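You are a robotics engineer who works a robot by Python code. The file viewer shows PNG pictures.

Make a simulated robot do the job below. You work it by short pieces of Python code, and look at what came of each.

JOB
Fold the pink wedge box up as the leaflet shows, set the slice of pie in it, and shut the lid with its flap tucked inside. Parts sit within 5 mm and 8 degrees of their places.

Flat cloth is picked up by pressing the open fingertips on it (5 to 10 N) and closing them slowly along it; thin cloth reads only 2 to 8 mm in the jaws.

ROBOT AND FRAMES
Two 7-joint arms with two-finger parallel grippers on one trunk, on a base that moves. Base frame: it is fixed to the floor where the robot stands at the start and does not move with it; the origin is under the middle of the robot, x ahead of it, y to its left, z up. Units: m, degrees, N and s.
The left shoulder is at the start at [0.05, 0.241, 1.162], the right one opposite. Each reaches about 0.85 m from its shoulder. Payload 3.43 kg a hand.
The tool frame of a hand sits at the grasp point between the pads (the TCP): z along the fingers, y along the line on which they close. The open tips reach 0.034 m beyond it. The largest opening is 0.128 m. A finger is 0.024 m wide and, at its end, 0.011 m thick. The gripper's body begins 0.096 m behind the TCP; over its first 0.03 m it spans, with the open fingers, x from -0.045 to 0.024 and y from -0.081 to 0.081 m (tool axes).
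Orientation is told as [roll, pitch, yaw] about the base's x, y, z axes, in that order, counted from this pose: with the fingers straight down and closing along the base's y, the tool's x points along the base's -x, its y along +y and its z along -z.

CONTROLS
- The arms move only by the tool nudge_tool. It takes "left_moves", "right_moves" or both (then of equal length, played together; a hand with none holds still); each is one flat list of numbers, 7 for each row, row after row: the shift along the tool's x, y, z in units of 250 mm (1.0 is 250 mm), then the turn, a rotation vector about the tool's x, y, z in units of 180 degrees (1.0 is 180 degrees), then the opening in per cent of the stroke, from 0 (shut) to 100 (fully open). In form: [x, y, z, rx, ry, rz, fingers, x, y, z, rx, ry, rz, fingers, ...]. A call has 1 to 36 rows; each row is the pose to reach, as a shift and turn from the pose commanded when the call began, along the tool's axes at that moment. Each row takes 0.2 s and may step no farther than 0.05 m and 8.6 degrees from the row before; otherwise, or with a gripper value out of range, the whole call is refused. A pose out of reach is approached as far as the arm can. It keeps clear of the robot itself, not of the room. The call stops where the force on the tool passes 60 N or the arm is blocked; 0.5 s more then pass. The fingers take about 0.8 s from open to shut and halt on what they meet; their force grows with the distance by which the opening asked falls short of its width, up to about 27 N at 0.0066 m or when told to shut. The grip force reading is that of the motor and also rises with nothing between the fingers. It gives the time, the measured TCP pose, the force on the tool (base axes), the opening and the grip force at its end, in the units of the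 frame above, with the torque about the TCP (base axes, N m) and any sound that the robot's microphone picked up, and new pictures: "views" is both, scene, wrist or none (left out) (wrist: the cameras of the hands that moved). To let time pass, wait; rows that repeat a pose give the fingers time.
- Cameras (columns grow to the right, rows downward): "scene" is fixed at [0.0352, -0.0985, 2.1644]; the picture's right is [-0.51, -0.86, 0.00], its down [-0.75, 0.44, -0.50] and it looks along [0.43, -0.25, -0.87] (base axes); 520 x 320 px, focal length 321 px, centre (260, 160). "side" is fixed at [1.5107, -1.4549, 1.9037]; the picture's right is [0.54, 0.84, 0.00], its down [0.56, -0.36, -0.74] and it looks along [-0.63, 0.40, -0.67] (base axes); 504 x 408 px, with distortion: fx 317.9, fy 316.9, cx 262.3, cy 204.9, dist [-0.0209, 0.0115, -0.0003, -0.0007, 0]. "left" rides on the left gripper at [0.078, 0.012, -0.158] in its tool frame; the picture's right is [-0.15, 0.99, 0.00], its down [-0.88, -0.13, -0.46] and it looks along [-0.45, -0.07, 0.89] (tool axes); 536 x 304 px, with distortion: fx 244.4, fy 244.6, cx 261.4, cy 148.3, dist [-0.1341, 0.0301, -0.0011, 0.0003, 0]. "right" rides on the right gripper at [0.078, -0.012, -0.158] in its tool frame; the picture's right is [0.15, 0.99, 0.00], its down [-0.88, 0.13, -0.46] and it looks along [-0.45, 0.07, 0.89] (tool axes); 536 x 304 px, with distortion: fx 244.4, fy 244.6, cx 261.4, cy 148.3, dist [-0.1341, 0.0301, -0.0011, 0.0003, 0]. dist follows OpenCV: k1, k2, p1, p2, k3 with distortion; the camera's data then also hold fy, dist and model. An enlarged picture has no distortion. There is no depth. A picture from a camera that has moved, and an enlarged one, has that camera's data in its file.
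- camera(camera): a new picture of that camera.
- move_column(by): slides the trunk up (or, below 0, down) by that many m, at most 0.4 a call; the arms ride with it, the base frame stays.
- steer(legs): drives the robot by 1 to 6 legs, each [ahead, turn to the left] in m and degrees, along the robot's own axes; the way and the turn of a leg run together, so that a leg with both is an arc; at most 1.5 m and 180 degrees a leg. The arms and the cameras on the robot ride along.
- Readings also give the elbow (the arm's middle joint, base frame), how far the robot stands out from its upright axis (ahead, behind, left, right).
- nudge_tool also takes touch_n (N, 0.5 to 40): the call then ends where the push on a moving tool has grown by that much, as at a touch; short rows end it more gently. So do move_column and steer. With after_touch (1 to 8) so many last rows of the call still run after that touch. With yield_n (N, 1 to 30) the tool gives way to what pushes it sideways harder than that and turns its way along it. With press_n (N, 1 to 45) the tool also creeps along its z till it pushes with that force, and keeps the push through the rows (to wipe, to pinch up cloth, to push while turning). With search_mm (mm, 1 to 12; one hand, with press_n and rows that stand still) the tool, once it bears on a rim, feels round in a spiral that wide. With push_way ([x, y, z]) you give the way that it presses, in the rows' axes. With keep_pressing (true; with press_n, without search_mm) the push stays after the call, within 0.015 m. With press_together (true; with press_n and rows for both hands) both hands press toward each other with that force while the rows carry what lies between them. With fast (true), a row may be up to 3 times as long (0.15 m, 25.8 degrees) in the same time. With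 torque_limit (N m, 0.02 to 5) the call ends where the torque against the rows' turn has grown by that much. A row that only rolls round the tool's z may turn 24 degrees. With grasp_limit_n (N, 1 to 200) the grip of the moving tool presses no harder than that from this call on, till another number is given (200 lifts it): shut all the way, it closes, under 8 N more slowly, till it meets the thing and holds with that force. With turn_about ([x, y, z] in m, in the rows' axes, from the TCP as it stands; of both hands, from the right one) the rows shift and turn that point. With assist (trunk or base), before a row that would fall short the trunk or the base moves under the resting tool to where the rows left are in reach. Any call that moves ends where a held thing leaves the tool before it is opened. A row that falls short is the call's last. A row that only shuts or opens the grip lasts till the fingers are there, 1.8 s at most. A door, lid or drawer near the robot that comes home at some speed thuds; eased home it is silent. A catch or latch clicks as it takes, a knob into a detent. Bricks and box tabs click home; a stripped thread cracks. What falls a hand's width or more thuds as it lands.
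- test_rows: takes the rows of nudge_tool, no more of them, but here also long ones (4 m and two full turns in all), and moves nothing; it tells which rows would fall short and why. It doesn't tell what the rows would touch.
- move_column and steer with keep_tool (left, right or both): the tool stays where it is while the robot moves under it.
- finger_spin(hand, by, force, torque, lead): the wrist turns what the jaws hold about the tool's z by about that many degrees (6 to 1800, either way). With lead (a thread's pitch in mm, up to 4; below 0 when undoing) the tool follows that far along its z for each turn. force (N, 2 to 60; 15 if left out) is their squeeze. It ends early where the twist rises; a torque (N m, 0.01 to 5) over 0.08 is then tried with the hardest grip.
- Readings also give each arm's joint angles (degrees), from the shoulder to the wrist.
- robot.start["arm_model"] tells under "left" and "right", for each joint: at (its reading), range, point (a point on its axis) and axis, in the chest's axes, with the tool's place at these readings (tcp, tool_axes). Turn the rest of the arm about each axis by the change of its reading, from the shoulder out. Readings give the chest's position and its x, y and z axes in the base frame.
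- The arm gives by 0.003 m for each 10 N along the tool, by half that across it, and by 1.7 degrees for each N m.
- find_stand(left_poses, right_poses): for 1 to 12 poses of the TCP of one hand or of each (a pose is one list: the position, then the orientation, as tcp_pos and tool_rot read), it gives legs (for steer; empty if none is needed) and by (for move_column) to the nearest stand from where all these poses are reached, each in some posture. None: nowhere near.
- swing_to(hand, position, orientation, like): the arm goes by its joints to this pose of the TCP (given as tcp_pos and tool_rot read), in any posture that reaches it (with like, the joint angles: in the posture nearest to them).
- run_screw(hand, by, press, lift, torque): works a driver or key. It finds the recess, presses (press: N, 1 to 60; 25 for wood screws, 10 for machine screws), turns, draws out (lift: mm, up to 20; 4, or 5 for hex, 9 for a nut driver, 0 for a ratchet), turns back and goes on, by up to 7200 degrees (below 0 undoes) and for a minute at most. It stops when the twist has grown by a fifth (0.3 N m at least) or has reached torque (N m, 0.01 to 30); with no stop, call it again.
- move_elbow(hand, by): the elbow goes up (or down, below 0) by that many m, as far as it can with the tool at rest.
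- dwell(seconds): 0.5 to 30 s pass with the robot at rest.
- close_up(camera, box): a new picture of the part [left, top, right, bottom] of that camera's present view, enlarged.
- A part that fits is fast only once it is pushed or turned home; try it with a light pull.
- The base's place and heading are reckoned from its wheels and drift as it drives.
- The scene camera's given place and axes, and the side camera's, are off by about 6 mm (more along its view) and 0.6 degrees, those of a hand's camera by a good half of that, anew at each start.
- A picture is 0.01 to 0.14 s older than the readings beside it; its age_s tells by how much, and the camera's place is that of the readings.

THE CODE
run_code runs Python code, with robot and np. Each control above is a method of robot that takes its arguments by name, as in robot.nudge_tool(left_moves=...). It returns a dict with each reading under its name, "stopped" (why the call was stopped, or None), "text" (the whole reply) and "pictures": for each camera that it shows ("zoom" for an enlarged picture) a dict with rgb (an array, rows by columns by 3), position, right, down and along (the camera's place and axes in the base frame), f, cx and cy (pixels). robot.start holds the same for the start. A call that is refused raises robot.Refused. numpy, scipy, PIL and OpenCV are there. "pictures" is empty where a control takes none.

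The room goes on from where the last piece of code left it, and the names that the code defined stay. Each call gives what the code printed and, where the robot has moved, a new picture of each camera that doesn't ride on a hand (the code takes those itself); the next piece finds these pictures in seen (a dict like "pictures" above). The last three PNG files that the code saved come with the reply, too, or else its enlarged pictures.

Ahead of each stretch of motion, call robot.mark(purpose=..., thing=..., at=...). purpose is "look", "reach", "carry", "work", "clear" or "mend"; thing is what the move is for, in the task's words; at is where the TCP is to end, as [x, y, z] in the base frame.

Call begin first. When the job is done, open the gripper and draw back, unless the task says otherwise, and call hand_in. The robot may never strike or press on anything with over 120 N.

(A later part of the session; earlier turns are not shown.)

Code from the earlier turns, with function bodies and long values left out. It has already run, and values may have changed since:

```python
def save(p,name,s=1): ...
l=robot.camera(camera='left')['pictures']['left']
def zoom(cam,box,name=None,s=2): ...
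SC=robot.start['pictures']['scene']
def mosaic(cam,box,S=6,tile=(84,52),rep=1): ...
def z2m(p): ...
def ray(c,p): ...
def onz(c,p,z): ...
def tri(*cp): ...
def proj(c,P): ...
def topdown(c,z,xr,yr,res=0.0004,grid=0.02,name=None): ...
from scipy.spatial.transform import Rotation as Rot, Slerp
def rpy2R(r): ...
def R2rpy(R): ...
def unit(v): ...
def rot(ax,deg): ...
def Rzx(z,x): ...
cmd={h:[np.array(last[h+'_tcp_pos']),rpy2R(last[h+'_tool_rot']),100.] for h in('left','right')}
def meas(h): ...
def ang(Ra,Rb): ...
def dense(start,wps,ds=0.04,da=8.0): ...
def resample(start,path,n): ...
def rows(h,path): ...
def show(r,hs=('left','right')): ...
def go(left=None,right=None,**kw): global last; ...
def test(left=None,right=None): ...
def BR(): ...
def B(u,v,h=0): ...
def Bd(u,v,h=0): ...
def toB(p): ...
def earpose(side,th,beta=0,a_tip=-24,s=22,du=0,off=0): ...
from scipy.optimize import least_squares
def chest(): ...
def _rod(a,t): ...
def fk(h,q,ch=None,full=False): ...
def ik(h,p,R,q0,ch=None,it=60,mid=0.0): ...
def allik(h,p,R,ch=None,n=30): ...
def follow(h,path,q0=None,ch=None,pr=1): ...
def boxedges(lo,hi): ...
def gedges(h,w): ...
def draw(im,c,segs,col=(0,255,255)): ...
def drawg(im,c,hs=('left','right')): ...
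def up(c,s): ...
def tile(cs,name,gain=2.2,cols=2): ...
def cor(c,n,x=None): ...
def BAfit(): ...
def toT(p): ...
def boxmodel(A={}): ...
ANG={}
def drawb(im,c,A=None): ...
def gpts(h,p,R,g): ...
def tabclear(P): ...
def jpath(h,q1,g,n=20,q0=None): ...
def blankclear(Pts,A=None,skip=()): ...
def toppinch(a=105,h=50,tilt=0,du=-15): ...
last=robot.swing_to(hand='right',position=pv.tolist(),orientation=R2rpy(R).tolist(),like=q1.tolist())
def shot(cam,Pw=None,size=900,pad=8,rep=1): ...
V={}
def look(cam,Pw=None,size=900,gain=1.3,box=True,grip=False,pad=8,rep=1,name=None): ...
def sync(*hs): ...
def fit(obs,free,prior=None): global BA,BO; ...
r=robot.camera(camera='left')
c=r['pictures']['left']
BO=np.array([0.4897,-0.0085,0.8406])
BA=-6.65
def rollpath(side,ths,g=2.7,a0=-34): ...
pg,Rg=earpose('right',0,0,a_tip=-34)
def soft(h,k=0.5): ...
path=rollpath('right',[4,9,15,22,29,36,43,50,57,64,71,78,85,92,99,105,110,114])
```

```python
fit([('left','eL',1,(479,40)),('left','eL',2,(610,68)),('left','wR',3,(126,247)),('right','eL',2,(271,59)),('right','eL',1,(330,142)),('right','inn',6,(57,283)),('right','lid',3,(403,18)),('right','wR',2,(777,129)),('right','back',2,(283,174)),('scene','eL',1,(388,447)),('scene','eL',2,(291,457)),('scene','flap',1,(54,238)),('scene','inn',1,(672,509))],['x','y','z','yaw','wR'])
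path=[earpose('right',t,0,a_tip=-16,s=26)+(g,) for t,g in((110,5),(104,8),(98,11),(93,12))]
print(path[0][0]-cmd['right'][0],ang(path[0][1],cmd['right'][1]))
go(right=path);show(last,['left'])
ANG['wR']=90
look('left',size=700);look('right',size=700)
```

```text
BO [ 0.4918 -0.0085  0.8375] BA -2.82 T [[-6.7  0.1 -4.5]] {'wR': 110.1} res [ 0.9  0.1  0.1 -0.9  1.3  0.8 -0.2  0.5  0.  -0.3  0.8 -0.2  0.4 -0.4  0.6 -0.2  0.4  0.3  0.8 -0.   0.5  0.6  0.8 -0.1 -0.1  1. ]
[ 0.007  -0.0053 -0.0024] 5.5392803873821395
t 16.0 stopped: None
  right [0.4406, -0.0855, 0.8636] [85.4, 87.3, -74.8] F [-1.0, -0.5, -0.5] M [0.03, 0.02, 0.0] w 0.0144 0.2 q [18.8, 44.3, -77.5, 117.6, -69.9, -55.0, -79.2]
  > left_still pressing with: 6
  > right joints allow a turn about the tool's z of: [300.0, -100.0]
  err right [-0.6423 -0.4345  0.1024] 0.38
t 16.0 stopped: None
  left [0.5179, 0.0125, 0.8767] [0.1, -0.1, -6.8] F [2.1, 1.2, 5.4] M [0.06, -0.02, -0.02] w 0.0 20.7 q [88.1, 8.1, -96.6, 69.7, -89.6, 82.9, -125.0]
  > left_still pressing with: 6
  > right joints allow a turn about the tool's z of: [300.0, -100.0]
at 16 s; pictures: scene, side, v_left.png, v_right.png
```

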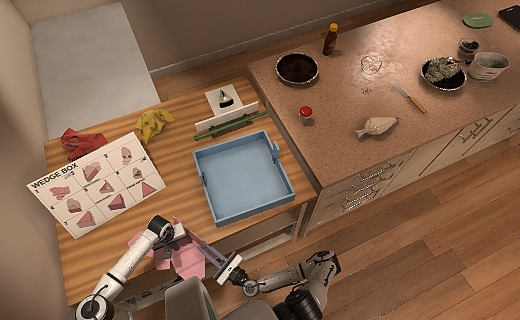

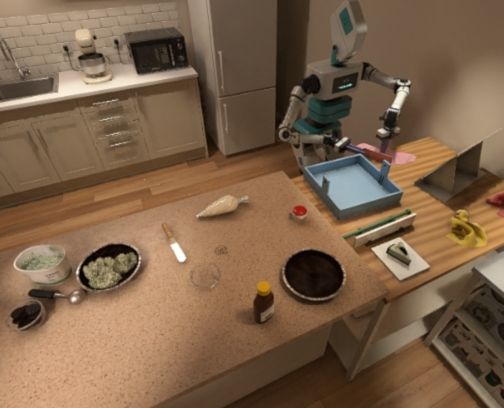

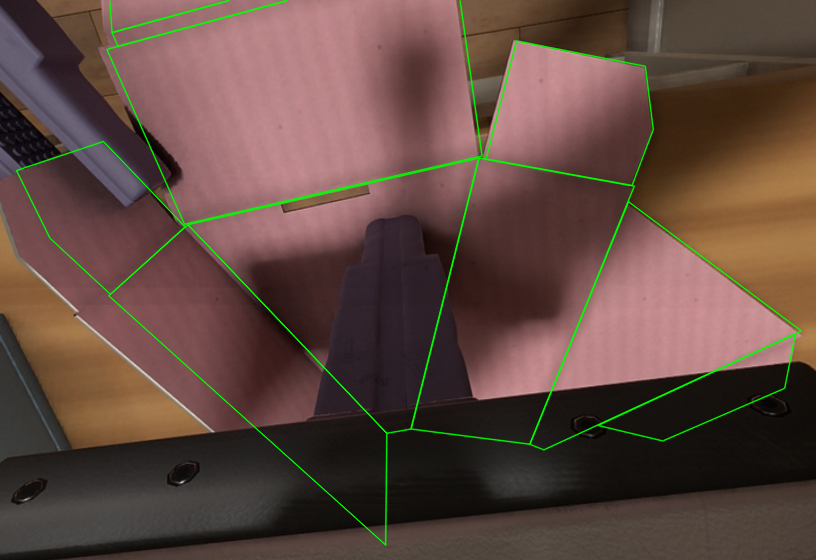

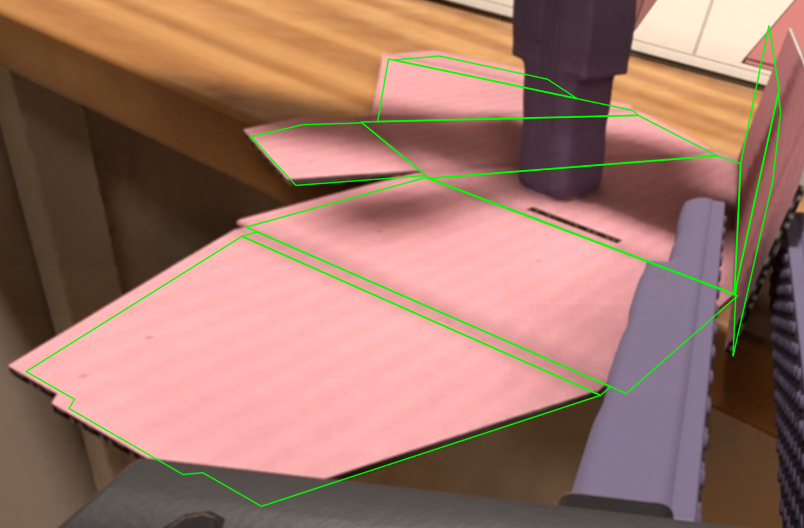

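```python
BO[2]=0.841
fit([('left','eL',1,(514,41)),('left','eL',2,(646,66)),('left','wR',3,(76,316)),('left','back',1,(100,48)),('right','eL',2,(243,128)),('right','eL',1,(290,179)),('right','inn',6,(8,366)),('right','lid',3,(383,54)),('right','wR',2,(790,28)),('right','back',2,(236,222))],['x','y','z','yaw','wR'])
look('right',[B(-50,-70),B(10,-40,70),B(10,-100,70),B(-50,-110)],box=False,gain=1.8,size=800)
```

```text
BO [ 0.4904 -0.0085  0.8401] BA -2.57 T [[-8.  -0.1 -1.9]] {'wR': 79.8} res [ 0.9 -2.   0.6 -1.9  0.9 -0.4  0.  -0.7  0.8  0.8  0.2 -0.1  1.4 -0.3  0.6 -0.2  0.9 -0.5  1.2 -0.5]
at 16 s; pictures: v_right.png
```

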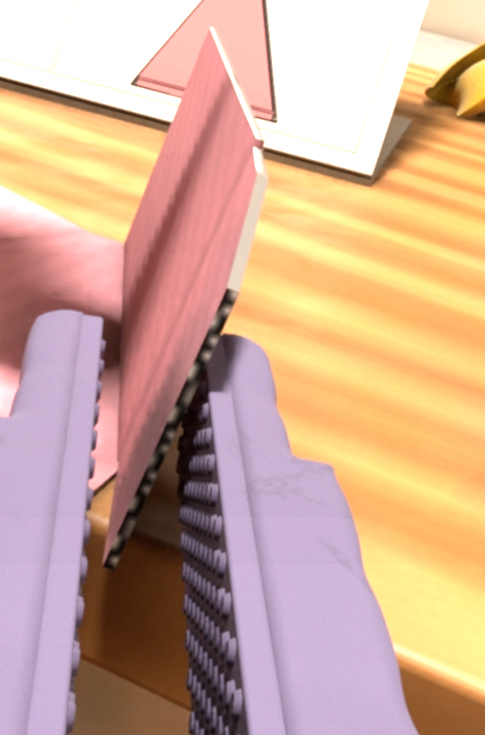

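```python
go(right=[(cmd['right'][0],cmd['right'][1],28)])
BO[2]=0.8406
look('left',size=700);look('right',[B(-50,-70),B(10,-40,70),B(10,-130,70),B(-50,-110)],box=True,gain=1.5,size=700)
```

```text
t 16.8 stopped: None
  right [0.4405, -0.0855, 0.8638] [85.9, 87.2, -74.4] F [-0.7, 0.4, -1.1] M [0.01, 0.02, 0.0] w 0.0359 0.0 q [18.8, 44.3, -77.5, 117.7, -69.9, -55.1, -79.2]
  > left_mean force: [1.45, 1.21, 6.26]
  > left_still pressing with: 6
  > right_mean force: [0.24, -0.44, -0.39]
  > right joints allow a turn about the tool's z of: [300.0, -100.0]
  err right [-0.7423 -0.4345  0.3024] 0.3
at 17 s; pictures: scene, side, v_left.png, v_right.png
```

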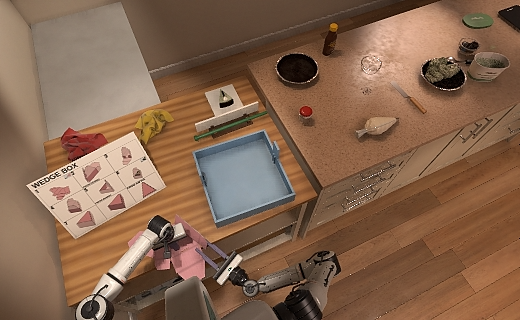

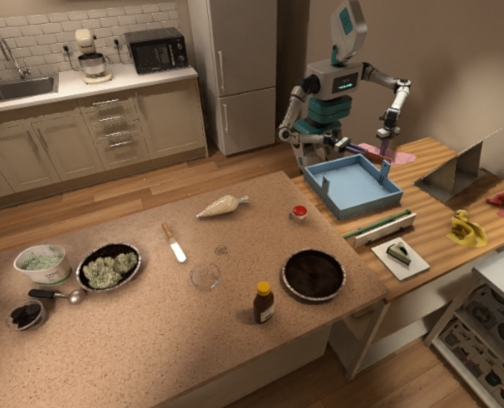

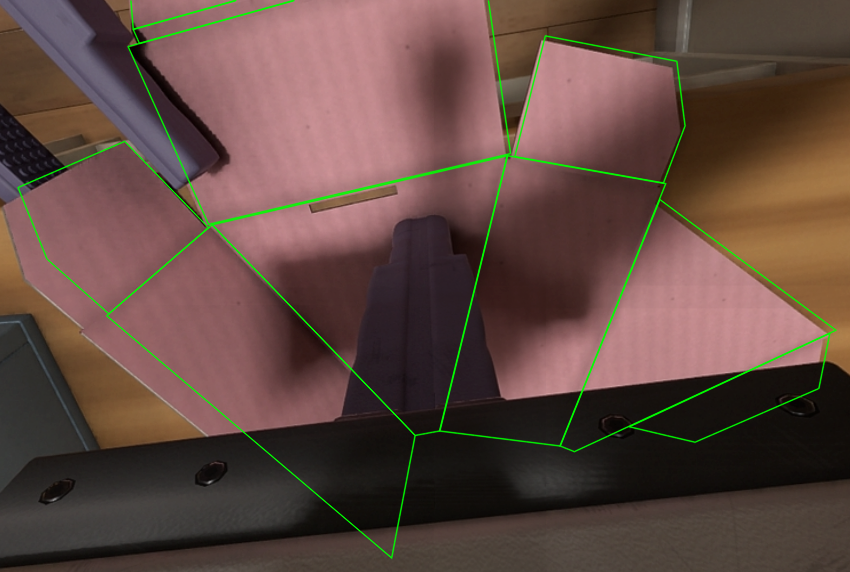

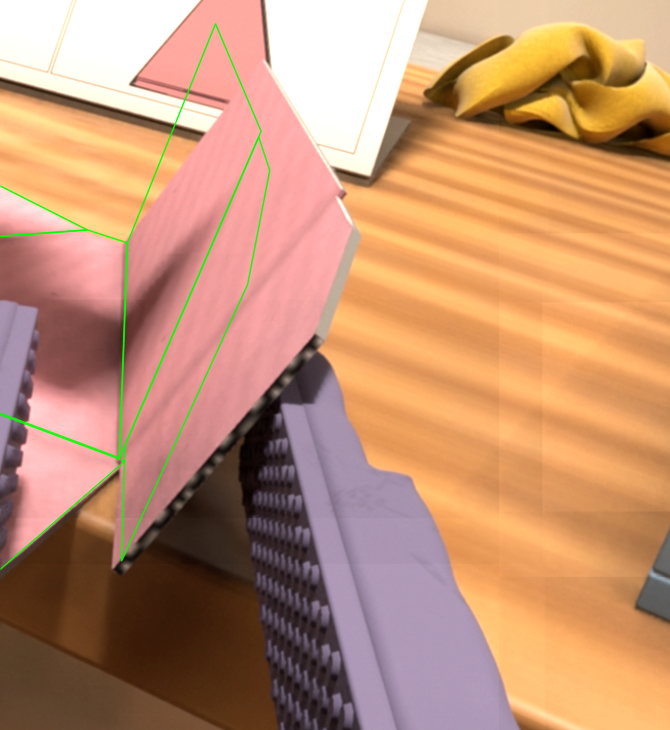

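```python
fit([('right','wR',2,(264,61)),('right','wR',3,(342,194)),('right','eR',2,(315,338))],['wR'])
print(blankclear(gpts('right',*meas('right'),28)))
go(right=[(cmd['right'][0],cmd['right'][1],65)])
look('right',[B(-50,-70),B(10,-40,70),B(10,-150,70),B(-50,-130)],box=True,gain=1.5,size=700)
```

```text
BO [ 0.4904 -0.0085  0.8406] BA -2.57 T [[-8.  -0.1 -1.4]] {'wR': 64.7} res [ 1.3 -1.4  0.8 -2.1  1.9 -1.3]
(0.6, 'eR')
t 18.0 stopped: None
  right [0.4405, -0.0861, 0.8632] [87.0, 87.0, -73.5] F [0.6, -0.2, -0.8] M [0.03, 0.01, 0.03] w 0.0828 0.1 q [18.8, 44.1, -77.5, 117.7, -69.9, -55.1, -79.4]
  > left_mean force: [1.69, 1.01, 6.41]
  > left_still pressing with: 6
  > right_mean force: [0.09, 0.06, 0.17]
  > right joints allow a turn about the tool's z of: [300.0, -100.0]
  err right [-0.7423 -1.0345 -0.2976] 0.33
at 18 s; pictures: scene, side, v_right.png
```

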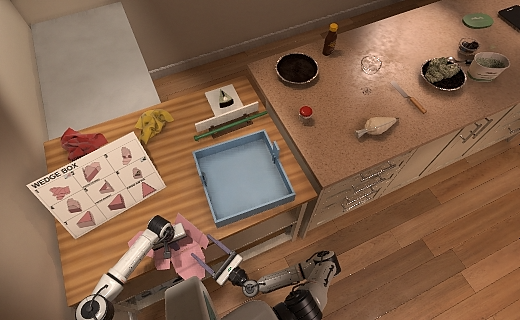

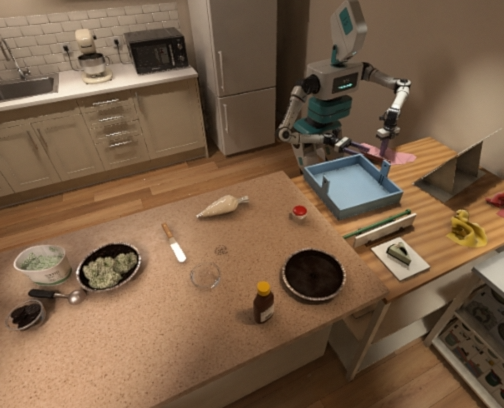

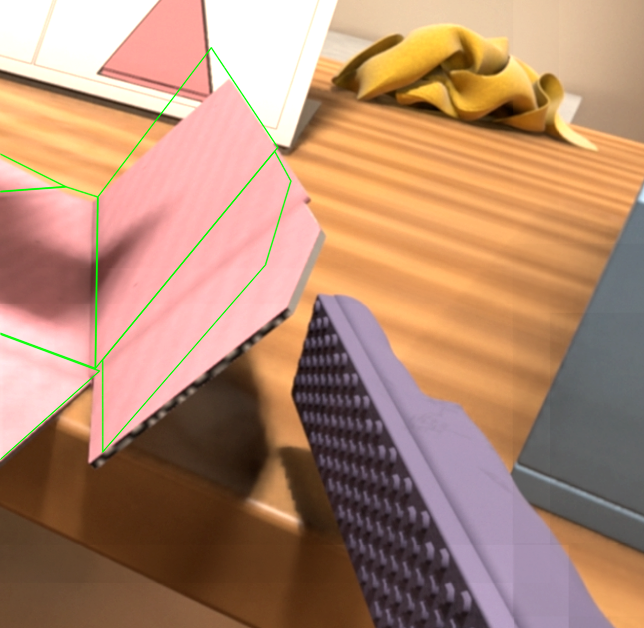

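```python
fit([('right','wR',2,(229,80)),('right','wR',3,(309,200)),('right','eR',2,(287,311)),('right','eR',1,(92,464))],['wR','eR'])
```

```text
BO [ 0.4904 -0.0085  0.8406] BA -2.57 T [[-8.  -0.1 -1.4]] {'wR': 53.0, 'eR': 0.8} res [ 3.  -1.9  2.1 -2.5  2.8 -2.1  2.1 -2.5]
at 18 s; pictures: none, as the robot has not moved
```

```python
ANG['eR']=0
pathR=[earpose('right',t,0,a_tip=a,s=s)+(g,) for t,a,s,g in [(93,-12,32,45),(93,-8,38,25),(95,-6,42,10),(100,-6,44,2.7)]+[(t,-6,46,2.7) for t in(107,114,121,128,135,141,146,149)]]
for w,t in zip(pathR[4:],(107,114,121,128,135,141,146,149)):
    G=gpts('right',*w);print(t,blankclear(G,skip=('wR','eR')),round(tabclear(G),1))
test(right=pathR)
print(toB(meas('left')[0]))
```

```text
107 (26.1, 'back') 28.0
114 (22.5, 'back') 25.1
121 (18.6, 'back') 21.8
128 (14.5, 'sp') 18.2
135 (10.1, 'sp') 14.2
141 (6.2, 'back') 10.7
146 (2.9, 'back') 7.8
149 (0.9, 'back') 6.0
every row is in reach
[26.488  22.2423 36.1   ]
at 18 s; pictures: scene, side
```

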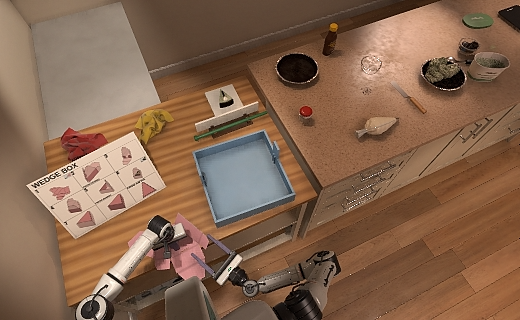

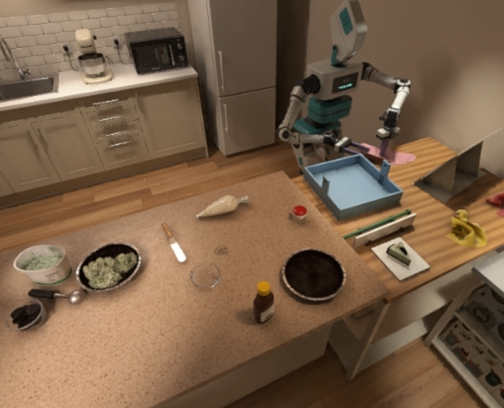

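```python
sync('left');p0,Q0,_=cmd['left']
Qn=rpy2R([0,0,BA]);pn=B(24,56,36+6)
robot.mark(purpose='work',thing='wedge box (hold its floor down)',at=B(24,56,36).tolist())
go(left=[(p0+[0,0.003,0.009],Q0,0),(pn+[0,-0.008,0.003],Qn,15),(pn,Qn,23)])
sync('left');p0,Q0,_=cmd['left']
go(left=[(p0,Q0,23)]*3,press_n=10,keep_pressing=True);sync('left')
pathR=[earpose('right',t,0,a_tip=a,s=s)+(g,) for t,a,s,g in [(93,-12,32,45),(93,-8,38,25),(95,-6,42,10),(100,-6,44,2.7)]+[(t,-6,np.interp(t,[100,135],[44,50]),2.7) for t in(107,114,121,128,135,141,146,149)]]
robot.mark(purpose='work',thing="wedge box's right side wall",at=pathR[-1][0].tolist())
go(right=pathR+[pathR[-1]]*6)
ANG['wR']=145
look('left',size=700);look('right',size=700)
```

```text
t 19.1 stopped: None
  left [0.516, 0.0471, 0.8785] [-0.1, 0.0, -2.6] F [0.0, 0.2, 0.2] M [-0.01, 0.01, -0.04] w 0.029 0.2 q [88.6, 14.2, -96.6, 75.3, -89.5, 82.9, -121.4]
  > left joints allow a turn about the tool's z of: [50.0, -290.0]
  err left [-0.9273  0.7647 -4.1   ] 0.1
t 19.8 stopped: None
  left [0.5162, 0.0468, 0.8763] [0.0, -0.1, -2.6] F [-2.0, 2.0, 12.2] M [0.05, 0.08, 0.0] w 0.029 0.1 q [88.2, 14.0, -96.7, 75.0, -89.9, 82.6, -121.5]
  > left_mean force: [-1.01, 0.63, 4.74]
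  > left_still pressing with: 10
  > right_mean force: [0.45, -0.2, 0.05]
  > left joints allow a turn about the tool's z of: [50.0, -290.0]
  err left [ 0.2 -0.3 -2.2] 0.14
t 23.5 stopped: None
  right [0.4352, -0.0461, 0.8711] [91.0, 30.9, -70.1] F [-1.0, -7.9, 7.3] M [0.2, -0.14, -0.1] w 0.0056 5.0 q [26.6, 37.5, -87.3, 116.0, -66.8, -63.7, -138.5]
  > left_mean force: [-0.6, 2.51, 9.63]
  > left_still pressing with: 10
  > right_mean force: [-1.37, -7.91, 7.26]
  > right joints allow a turn about the tool's z of: [330.0, -40.0]
  err right [-0.2476 -3.1925  4.7481] 1.08
at 24 s; pictures: scene, side, v_left.png, v_right.png
```

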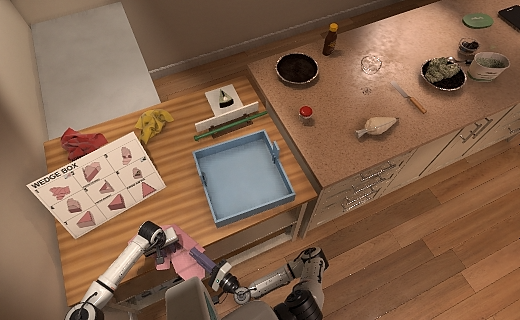

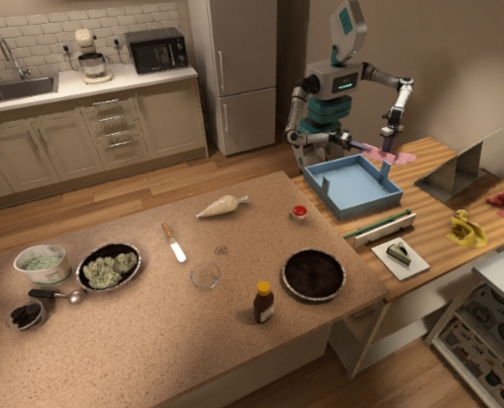

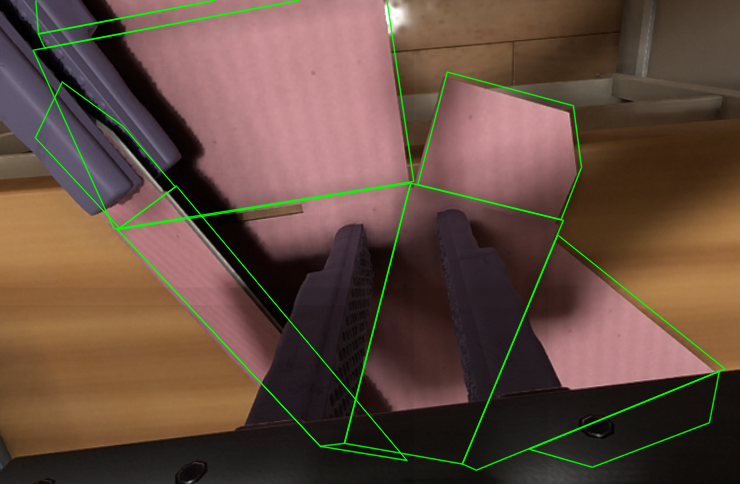

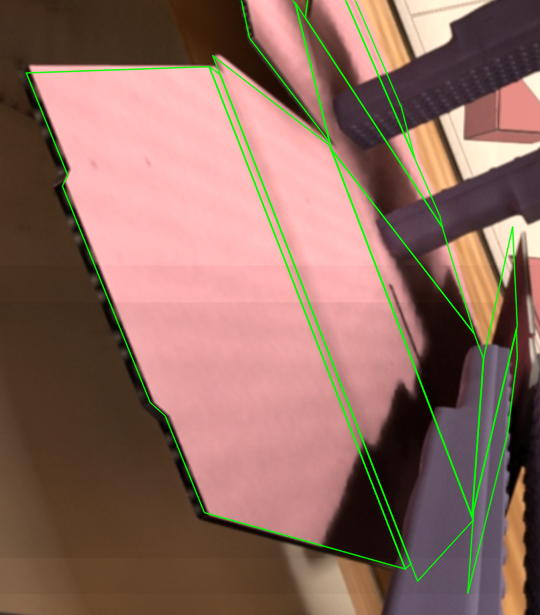

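```python
fit([('right','wR',2,(524,232)),('left','wR',3,(163,192))],['wR'])
pathR=[earpose('right',t,0,a_tip=-6,s=s)+(g,) for t,s,g in [(141,50,4),(133,49,6),(125,48,10),(117,46,15),(109,44,21),(102,42,28),(95,40,35),(90,38,42)]]
go(right=pathR)
ANG['wR']=80
look('left',size=700);look('right',[B(-50,-70),B(10,-40,70),B(10,-130,70),B(-50,-110)],box=True,gain=1.5,size=700)
```

```text
BO [ 0.4904 -0.0085  0.8406] BA -2.57 T [[-8.  -0.1 -1.4]] {'wR': 140.2, 'eR': 0.0} res [-0.2 -1.1 -0.1  0.8]
t 25.5 stopped: None
  right [0.4491, -0.0849, 0.8778] [-170.5, 89.9, 29.5] F [0.0, -0.3, -0.3] M [0.02, -0.01, -0.03] w 0.054 0.1 q [20.6, 44.2, -76.8, 119.1, -66.8, -54.8, -78.6]
  > left_still pressing with: 10
  > right joints allow a turn about the tool's z of: [340.0, -100.0]
  err right [-1.0281 -1.7269 -0.8   ] 0.1
at 26 s; pictures: scene, side, v_left.png, v_right.png
```

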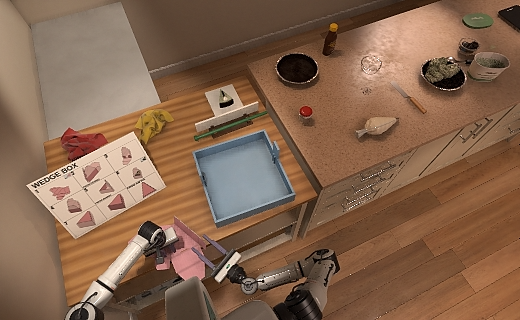

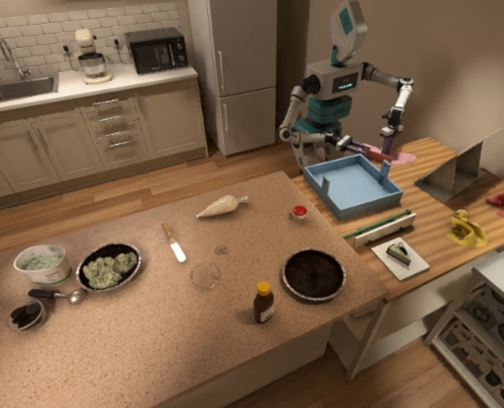

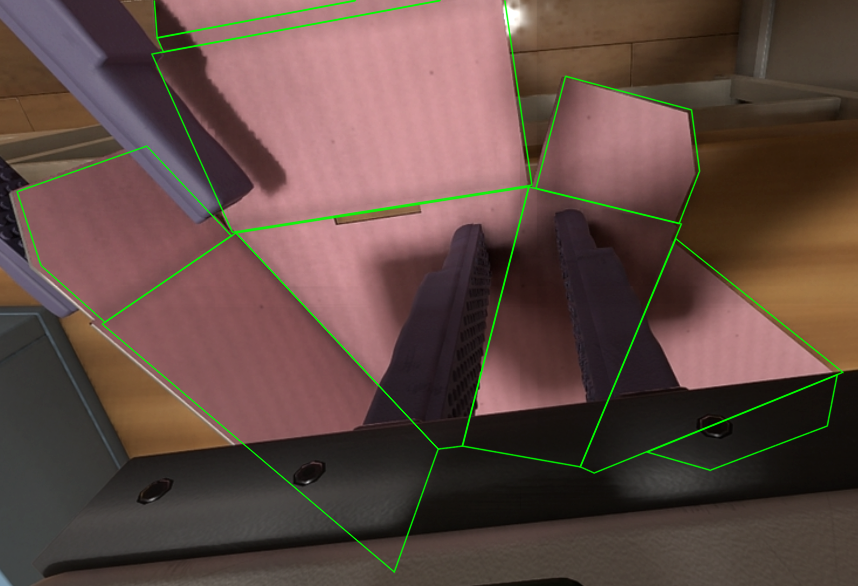

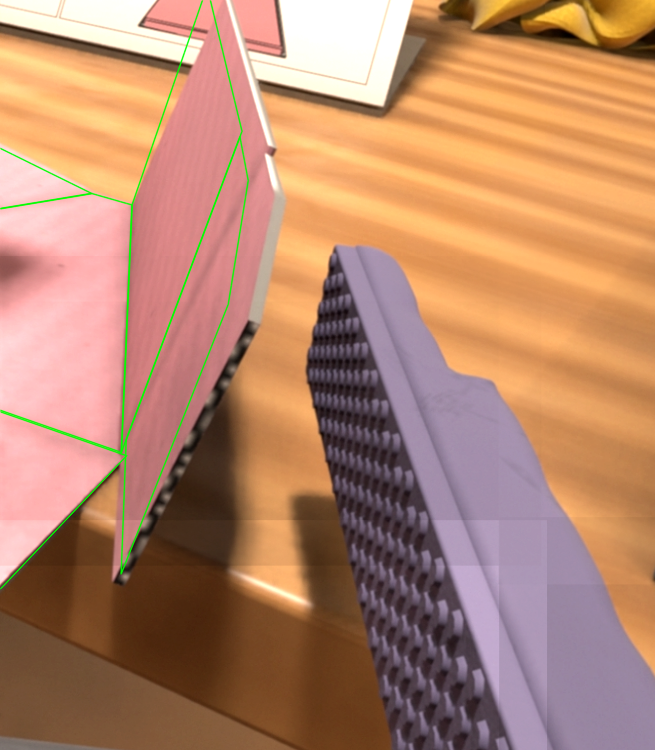

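```python
fit([('right','wR',3,(271,151)),('right','eR',2,(254,322)),('left','wR',3,(92,323))],['wR'])
def hclear(a,b):
    from scipy.spatial import cKDTree
    return round(float(cKDTree(a).query(b)[0].min()*1000))
# least lean of right wall needed
def densepoly(Vs,n=25): return np.vstack([np.linspace(a,b,n) for a,b in zip(Vs,np.roll(Vs,1,0))])
for tl in(100,110,120,130,135,140):
    M=boxmodel({'wL':tl});Pt=np.array([toB(x) for k in('wL','lid','flap') for x in densepoly(M[k])])
    out=Pt[:,0]*.385-(Pt[:,1]+61)*.923;a=Pt[:,0]*.923+(Pt[:,1]+61)*.385
    k=(np.hypot(out,Pt[:,2])<65)&(a<141)&(Pt[:,2]>1)
    print(tl,'right wall must be below',np.degrees(np.arctan2(Pt[k,2],out[k])).min().round(1))
pR,RR=earpose('right',76,0,a_tip=20,s=34);GR=gpts('right',pR,RR,0);print(blankclear(GR,skip=('wR','eR')),tabclear(GR))
pL,RL=earpose('left',0,0,a_tip=-55)
pv=np.array([0.395,0.17,0.925]);p0,Q0,_=cmd['left']
up_=dense(cmd['left'],[(p0+[0,0.01,0.04],Q0,23),(np.array([0.49,0.14,0.99]),Q0,20)])
q0=follow('left',up_,pr=9)
q1,e=ik('left',pv,RL,[15,50,-70,116,-80,-45,25]);print(q1,e)
for w in jpath('left',q1,20,10,q0): G=gpts('left',*w);print('   ',w[0],round(tabclear(G)),blankclear(G),hclear(G,GR))
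def Wpose(u,h,tilt,v=0,yaw=0):
    z=Bd(np.sin(np.radians(tilt)),0,-np.cos(np.radians(tilt)));Q=rot([0,0,1],yaw)@Rzx(z,Bd(0,1))
    return B(u,v,h)-Q[:,2]*.034,Q
path=dense((pv,RL,20),[(pL,RL,16)])+[earpose('left',t,0,s=40)+(0,) for t in list(range(0,146,8))+list(range(140,70,-8))]
path+=dense(path[-1],[Wpose(-45,-15,85,30,-40)+(0,),Wpose(-10,45,55)+(0,),Wpose(20,90,50)+(0,),Wpose(12,30,40)+(0,),Wpose(2,25,0)+(0,)])
follow('left',path,q1,pr=4)
```

```text
BO [ 0.4904 -0.0085  0.8406] BA -2.57 T [[-8.  -0.1 -1.4]] {'wR': 75.1, 'eR': 0.0} res [ 0.2 -1.4  0.4 -1.1  0.4  2. ]
100 right wall must be below 93.6
110 right wall must be below 85.5
120 right wall must be below 76.6
130 right wall must be below 68.1
135 right wall must be below 63.4
140 right wall must be below 58.4
(21.8, 'back') 15.463538026601677
0 [  90.   15.  -96.   76.  -88.   84. -122.] err 0.0000 elbow [0.35 0.3  1.16]
4 [ 101.   32.  -93.   91.  -81.   92. -123.] err 0.0000 elbow [0.32 0.39 1.21]
[  9.357   70.3414 -68.2316 134.6505 -76.9792 -48.0405  26.9819] 1.9271399405516428e-07
    [0.4777 0.0977 0.9403] 59 (59.9, 'eL') 133
    [0.4616 0.0599 0.9084] 34 (24.8, 'eL') 88
    [0.4462 0.0307 0.892 ] 28 (9.0, 'back') 58
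    [0.4343 0.0132 0.8874] 27 (9.8, 'inn') 45
    [0.4268 0.0092 0.8906] 31 (22.5, 'inn') 49
    [0.4227 0.0192 0.8976] 38 (30.9, 'back') 57
    [0.42   0.0425 0.9055] 47 (36.6, 'back') 76
    [0.416  0.0771 0.9128] 59 (43.3, 'back') 112
    [0.4082 0.1206 0.9191] 72 (60.5, 'eL') 161
    [0.395 0.17  0.925] 88 (87.5, 'eL') 209
0 [ 10.  63. -69. 129. -78. -47.  25.] err 0.0000 elbow [0.08 0.51 1.01]
4 [ 15.  49. -70. 113. -79. -42.  18.] err 0.0000 elbow [0.11 0.46 0.95]
8 [ 17.  50. -71. 117. -73. -44. -19.] err 0.0000 elbow [0.12 0.46 0.96]
12 [ 20.  48. -75. 120. -69. -47. -56.] err 0.0000 elbow [0.13 0.46 0.96]
16 [ 22.  46. -79. 120. -68. -51. -91.] err 0.0000 elbow [0.14 0.45 0.95]
20 [  24.   43.  -84.  118.  -69.  -55. -123.] err 0.0000 elbow [0.15 0.44 0.94]
24 [  23.   44.  -82.  119.  -69.  -53. -111.] err 0.0000 elbow [0.15 0.44 0.94]
28 [ 20.  47. -76. 120. -69. -48. -79.] err 0.0000 elbow [0.13 0.45 0.95]
32 [ 17.  48. -71. 120. -66. -42. -49.] err 0.0000 elbow [0.12 0.46 0.95]
36 [ 13.  48. -66. 118. -66. -31. -19.] err 0.0000 elbow [0.11 0.46 0.95]
40 [  7.  44. -58. 113. -86. -17.  27.] err 0.0000 elbow [0.09 0.45 0.93]
44 [ 21.  30. -68. 127. -26. -66. -25.] err 0.0000 elbow [0.16 0.38 0.9 ]
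48 [  31.    3.  -58.  119.  -16. -102.  -39.] err 0.0000 elbow [0.22 0.24 0.9 ]
52 [  35.   -4.  -47.  106.    1. -110.  -45.] err 0.0000 elbow [0.24 0.21 0.92]
56 [  63.   -1.  -54.   75.   51. -113.  -35.] err 0.0000 elbow [0.33 0.22 1.03]
at 26 s; pictures: none, as the robot has not moved
```

```python
soft('right',0.6)
pR,RR=earpose('right',75,0,a_tip=20,s=34)
robot.mark(purpose='reach',thing="wedge box's right side wall (to hold the box)",at=pR.tolist())
go(right=dense(cmd['right'],[(pR,RR,12,3),(pR,RR,0)]))
p0,Q0,_=cmd['left']
robot.mark(purpose='reach',thing="wedge box's left side wall",at=pL.tolist())
go(left=dense(cmd['left'],[(p0+[0,0.002,0.025],Q0,23),(np.array([0.48,0.14,1.03]),Q0,16)]))
pv=np.array([0.395,0.17,0.935])
q1,e=ik('left',pv,RL,[15,50,-70,116,-80,-45,25]);print(q1,e)
GR=gpts('right',*meas('right'),0)
for w in jpath('left',q1,16,10): G=gpts('left',*w);print('   ',w[0],round(tabclear(G)),blankclear(G),hclear(G,GR))
```

```text
t 27.2 stopped: None
  right [0.4776, -0.0823, 0.873] [-90.0, 74.8, 109.8] F [0.3, 1.7, -0.4] M [0.0, -0.03, 0.02] w 0.0016 27.6 q [21.0, 41.9, -73.0, 114.7, -65.2, -50.4, -63.2]
  > left_still pressing with: 10
  > right joints allow a turn about the tool's z of: [350.0, -120.0]
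  err right [ 0.0305  0.2346 -0.4415] 0.31
t 29.0 stopped: None
  left [0.4793, 0.1391, 1.0242] [0.0, 0.2, -2.7] F [0.4, -0.7, -0.7] M [0.02, -0.01, 0.01] w 0.022 0.1 q [101.8, 32.1, -88.5, 92.0, -79.6, 97.5, -121.9]
  > left joints allow a turn about the tool's z of: [50.0, -300.0]
  err left [-0.7 -0.9 -5.8] 0.32
[  9.64    71.4961 -67.6854 136.6003 -75.2537 -48.0895  25.7479] 3.1300336992516343e-07
    [0.4713 0.0979 0.9717] 92 (92.3, 'eL') 148
    [0.458  0.0605 0.9374] 61 (55.6, 'eL') 100
    [0.4444 0.0313 0.9185] 53 (37.2, 'back') 68
    [0.4337 0.0136 0.9115] 50 (35.2, 'sp') 54
    [0.4267 0.0093 0.9124] 52 (44.8, 'inn') 55
    [0.4229 0.0189 0.9172] 57 (51.7, 'back') 61
    [0.4203 0.0418 0.9229] 64 (56.1, 'back') 80
    [0.4164 0.0763 0.9279] 73 (61.2, 'back') 115
    [0.4086 0.12   0.9317] 85 (73.8, 'eL') 163
    [0.395 0.17  0.935] 97 (96.6, 'eL') 211
at 29 s; pictures: scene, side
```

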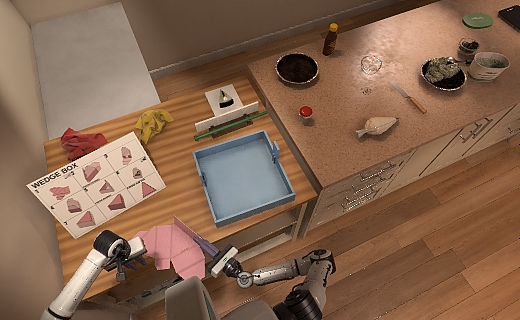

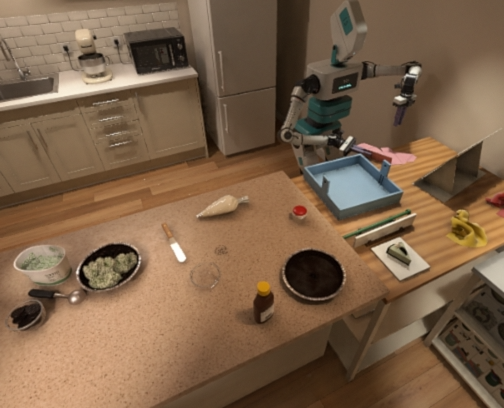

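```python
cl=cor(l,'left')
for p in [(333,5),(331,45)]: print('floor/wall',onz(cl,p,0))
print('table corner',onz(cl,(434,72),0.84))
cs=cor(SC,'scene');print('table far-left',onz(cs,(43.5,142.5),0.84))
c=cor(robot.camera(camera='left')['pictures']['left'],'left');save(c,'a.png',2);cW=c
z=zoom('side',[280,20,480,182],'b.png');zW=cor(z,'side')
look('scene',size=700)
print(last['stands out'],last['left_elbow'],last['right_elbow'])
```

```text
floor/wall [0.3787 0.507  0.    ]
floor/wall [0.558  0.4874 0.    ]
table corner [0.533  0.4534 0.84  ]
table far-left [1.3453 0.3573 0.84  ]
[0.526, 0.28, 0.45, 0.5] [0.3161, 0.3902, 1.2162] [0.1407, -0.4367, 0.9377]
at 29 s; pictures: a.png, b.png, v_scene.png
```

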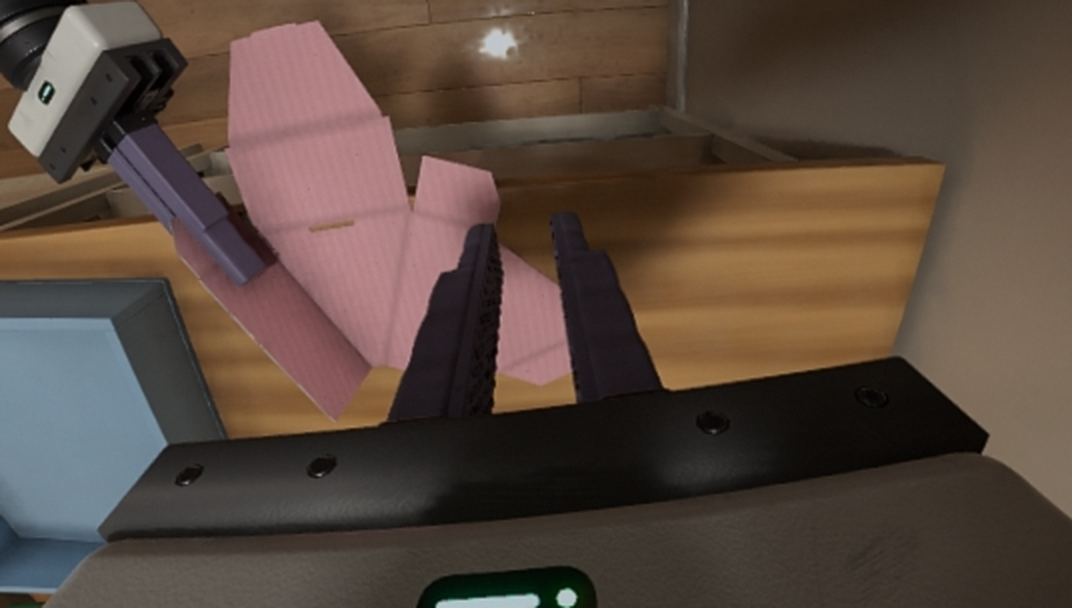

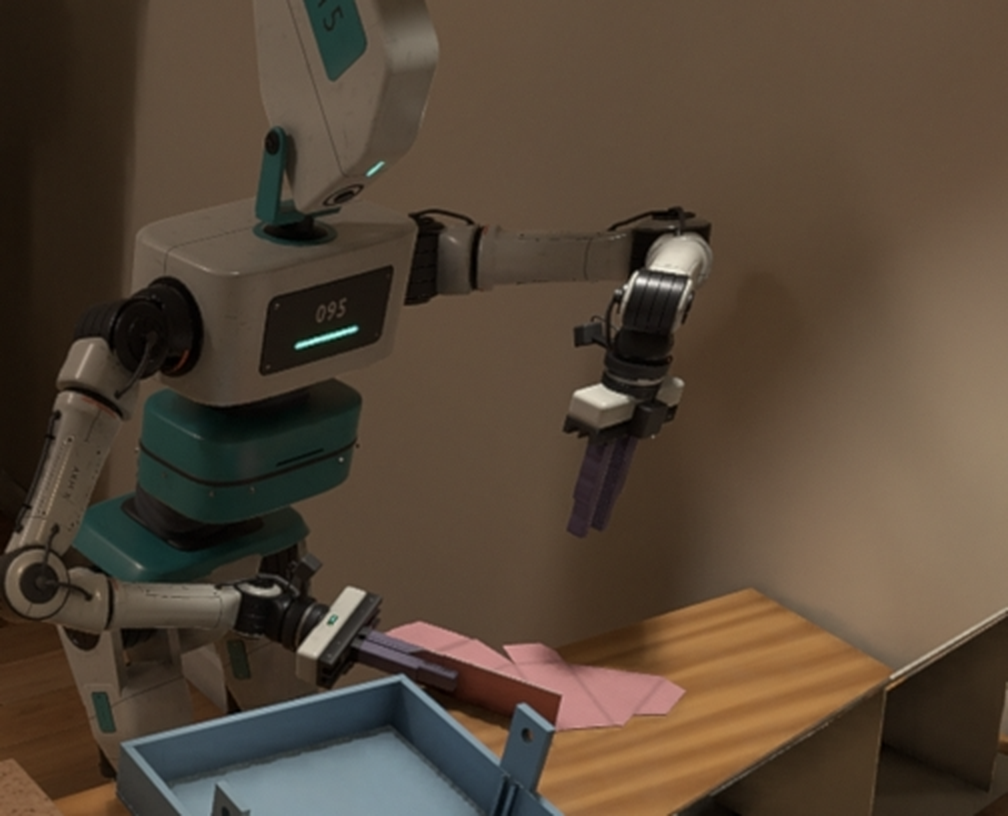

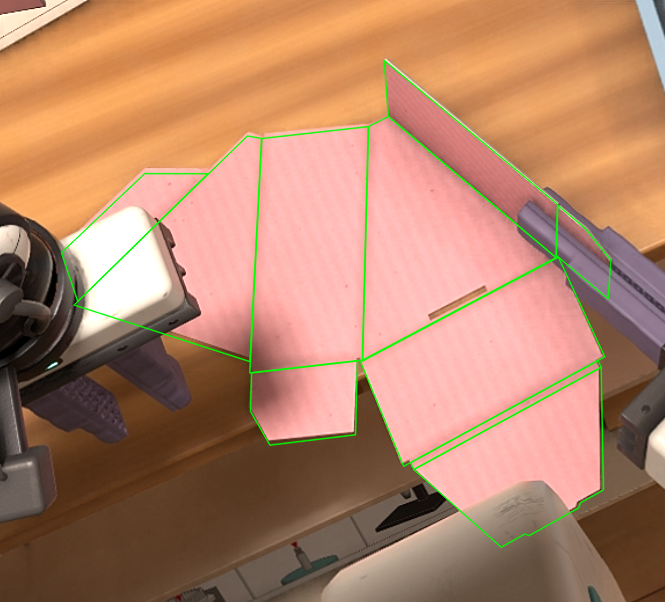

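```python
def wallclear(q,ch=None):
    P=fk('left',q,ch,True)[2];e=P[3];return round((0.52+0.12*(0.38-e[0])-e[1]-0.063)*1000)
for pv in (np.array([0.40,0.145,0.895]),):
  for like in([-10,42,-45,125,-85,-25,20],[-20,34,-32,125,-85,-15,20]):
    q1,e=ik('left',pv,RL,like);print(q1,e)
    q0=np.array(last['left_joint angles'])
    for i,w in enumerate(jpath('left',q1,16,10)): G=gpts('left',*w);print('   ',w[0],round(tabclear(G)),blankclear(G),hclear(G,GR),wallclear(q0+(q1-q0)*(i+1)/10))
```

```text
[-16.6147  51.9814 -39.0161 129.0216 -82.8188 -30.3231  19.711 ] 3.3981600430301586e-09
    [0.4659 0.0851 0.9688] 90 (89.1, 'eL') 136 66
    [0.4471 0.0364 0.9338] 62 (51.7, 'back') 79 58
    [ 0.43   -0.0018  0.916 ] 56 (35.2, 'sp') 43 51
    [ 0.4187 -0.0259  0.9102] 55 (35.3, 'inn') 25 46
    [ 0.4145 -0.0337  0.9108] 56 (37.1, 'eR') 22 41
    [ 0.4157 -0.0245  0.9125] 56 (47.2, 'eR') 31 37
    [0.4187 0.0007 0.912 ] 55 (45.9, 'back') 49 34
    [0.4194 0.0396 0.9081] 54 (38.0, 'inn') 84 31
    [0.4139 0.0889 0.9017] 55 (38.3, 'back') 132 28
    [0.4   0.145 0.895] 65 (58.3, 'eL') 183 24
[-25.9294  41.9894 -26.0692 129.0221 -85.4233 -18.2173  16.6847] 1.020438528534905e-06
    [0.461  0.0791 0.9691] 91 (89.4, 'eL') 132 71
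    [0.4369 0.0249 0.936 ] 69 (53.8, 'back') 72 67
    [ 0.4154 -0.018   0.9215] 69 (41.0, 'inn') 32 64
    [ 0.402  -0.0454  0.9201] 72 (37.3, 'eR') 8 63
    [ 0.3984 -0.0549  0.9245] 76 (36.5, 'eR') 4 62
    [ 0.4028 -0.0453  0.9283] 76 (39.4, 'eR') 15 63
    [ 0.4104 -0.0177  0.9271] 72 (51.5, 'back') 36 63
    [0.4156 0.0259 0.9197] 66 (48.9, 'inn') 73 64
    [0.4132 0.0816 0.9077] 60 (44.2, 'back') 126 65
    [0.4   0.145 0.895] 65 (58.3, 'eL') 183 65
at 29 s; pictures: none, as the robot has not moved
```

```python
q0=np.array(last['left_joint angles'])
for pv in ([0.42,0.16,0.91],[0.44,0.16,0.91],[0.44,0.14,0.92],[0.46,0.15,0.92],[0.43,0.19,0.91]):
  for like in([0,44,-55,120,-85,-30,20],[-10,38,-42,120,-85,-22,20],[-18,30,-30,120,-85,-15,20]):
    q1,e=ik('left',np.array(pv),RL,like);Gs=[gpts('left',*w) for w in jpath('left',q1,16,12)]
    print(pv,q1.round(),'tab',round(min(tabclear(G) for G in Gs)),min(blankclear(G) for G in Gs),'R',min(hclear(G,GR) for G in Gs),'wall',min(wallclear(q0+(q1-q0)*t) for t in np.linspace(0,1,9)))
```

```text
[0.42, 0.16, 0.91] [ -6.  60. -46. 130. -77. -35.  22.] tab 56 (42.1, 'back') R 37 wall -4
[0.42, 0.16, 0.91] [-18.  51. -31. 130. -77. -25.  17.] tab 61 (44.5, 'eR') R 24 wall 26
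[0.42, 0.16, 0.91] [-25.  41. -20. 130. -73. -14.   8.] tab 61 (54.7, 'eR') R 9 wall 63
[0.44, 0.16, 0.91] [ -3.  58. -45. 127. -73. -33.  21.] tab 51 (49.5, 'back') R 36 wall 0
[0.44, 0.16, 0.91] [-14.  50. -31. 127. -72. -22.  14.] tab 51 (44.8, 'eR') R 30 wall 30
[0.44, 0.16, 0.91] [-19.  43. -23. 127. -68. -15.   5.] tab 51 (52.7, 'eL') R 18 wall 58
[0.44, 0.14, 0.92] [ -2.  55. -47. 129. -67. -33.  12.] tab 60 (45.8, 'eR') R 32 wall 10
[0.44, 0.14, 0.92] [-10.  48. -35. 129. -64. -25.   4.] tab 60 (53.8, 'eR') R 21 wall 35
[0.44, 0.14, 0.92] [-14.  44. -30. 129. -61. -21.  -2.] tab 60 (58.9, 'eL') R 19 wall 53
[0.46, 0.15, 0.92] [  1.  55. -46. 126. -65. -31.  14.] tab 57 (48.4, 'eR') R 42 wall 7
[0.46, 0.15, 0.92] [ -7.  49. -35. 126. -62. -23.   6.] tab 57 (54.3, 'eR') R 34 wall 31
[0.46, 0.15, 0.92] [-11.  45. -30. 126. -58. -19.  -1.] tab 57 (58.6, 'eL') R 30 wall 46
[0.43, 0.19, 0.91] [ -6.  65. -45. 128. -81. -35.  32.] tab 39 (39.5, 'back') R 53 wall -19
[0.43, 0.19, 0.91] [-19.  57. -28. 128. -83. -24.  29.] tab 48 (46.6, 'back') R 42 wall 7
[0.43, 0.19, 0.91] [-27.  42. -13. 128. -84.  -9.  23.] tab 57 (45.6, 'eR') R 26 wall 61
at 29 s; pictures: none, as the robot has not moved
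```

```python
pv=np.array([0.46,0.15,0.915])
q1,e=ik('left',pv,RL,[-9,47,-32,126,-60,-21,2])
last=robot.swing_to(hand='left',position=pv.tolist(),orientation=R2rpy(RL).tolist(),like=q1.tolist());show(last)
cmd['left']=[pv.copy(),RL.copy(),16.]
print(last['left_elbow'],last['stands out'],wallclear(last['left_joint angles']))
look('scene',size=800);look('left',size=700);look('right',size=700)
```

```text
t 33.3 stopped: None
  left [0.4597, 0.1504, 0.9156] [89.8, 0.0, -115.2] F [-0.6, -0.3, -0.4] M [-0.03, -0.01, 0.01] w 0.022 0.1 q [-9.6, 46.1, -31.8, 125.4, -62.1, -20.5, 3.5]
  right [0.4779, -0.0826, 0.8729] [-90.2, 74.8, 109.5] F [0.3, 0.2, 1.0] M [0.01, 0.0, 0.01] w 0.0014 27.4 q [21.0, 41.9, -73.0, 114.6, -65.6, -50.4, -62.9]
[0.0286, 0.4572, 0.9402] [0.514, 0.28, 0.53, 0.5] 42
at 33 s; pictures: scene, side, v_scene.png, v_left.png, v_right.png
```

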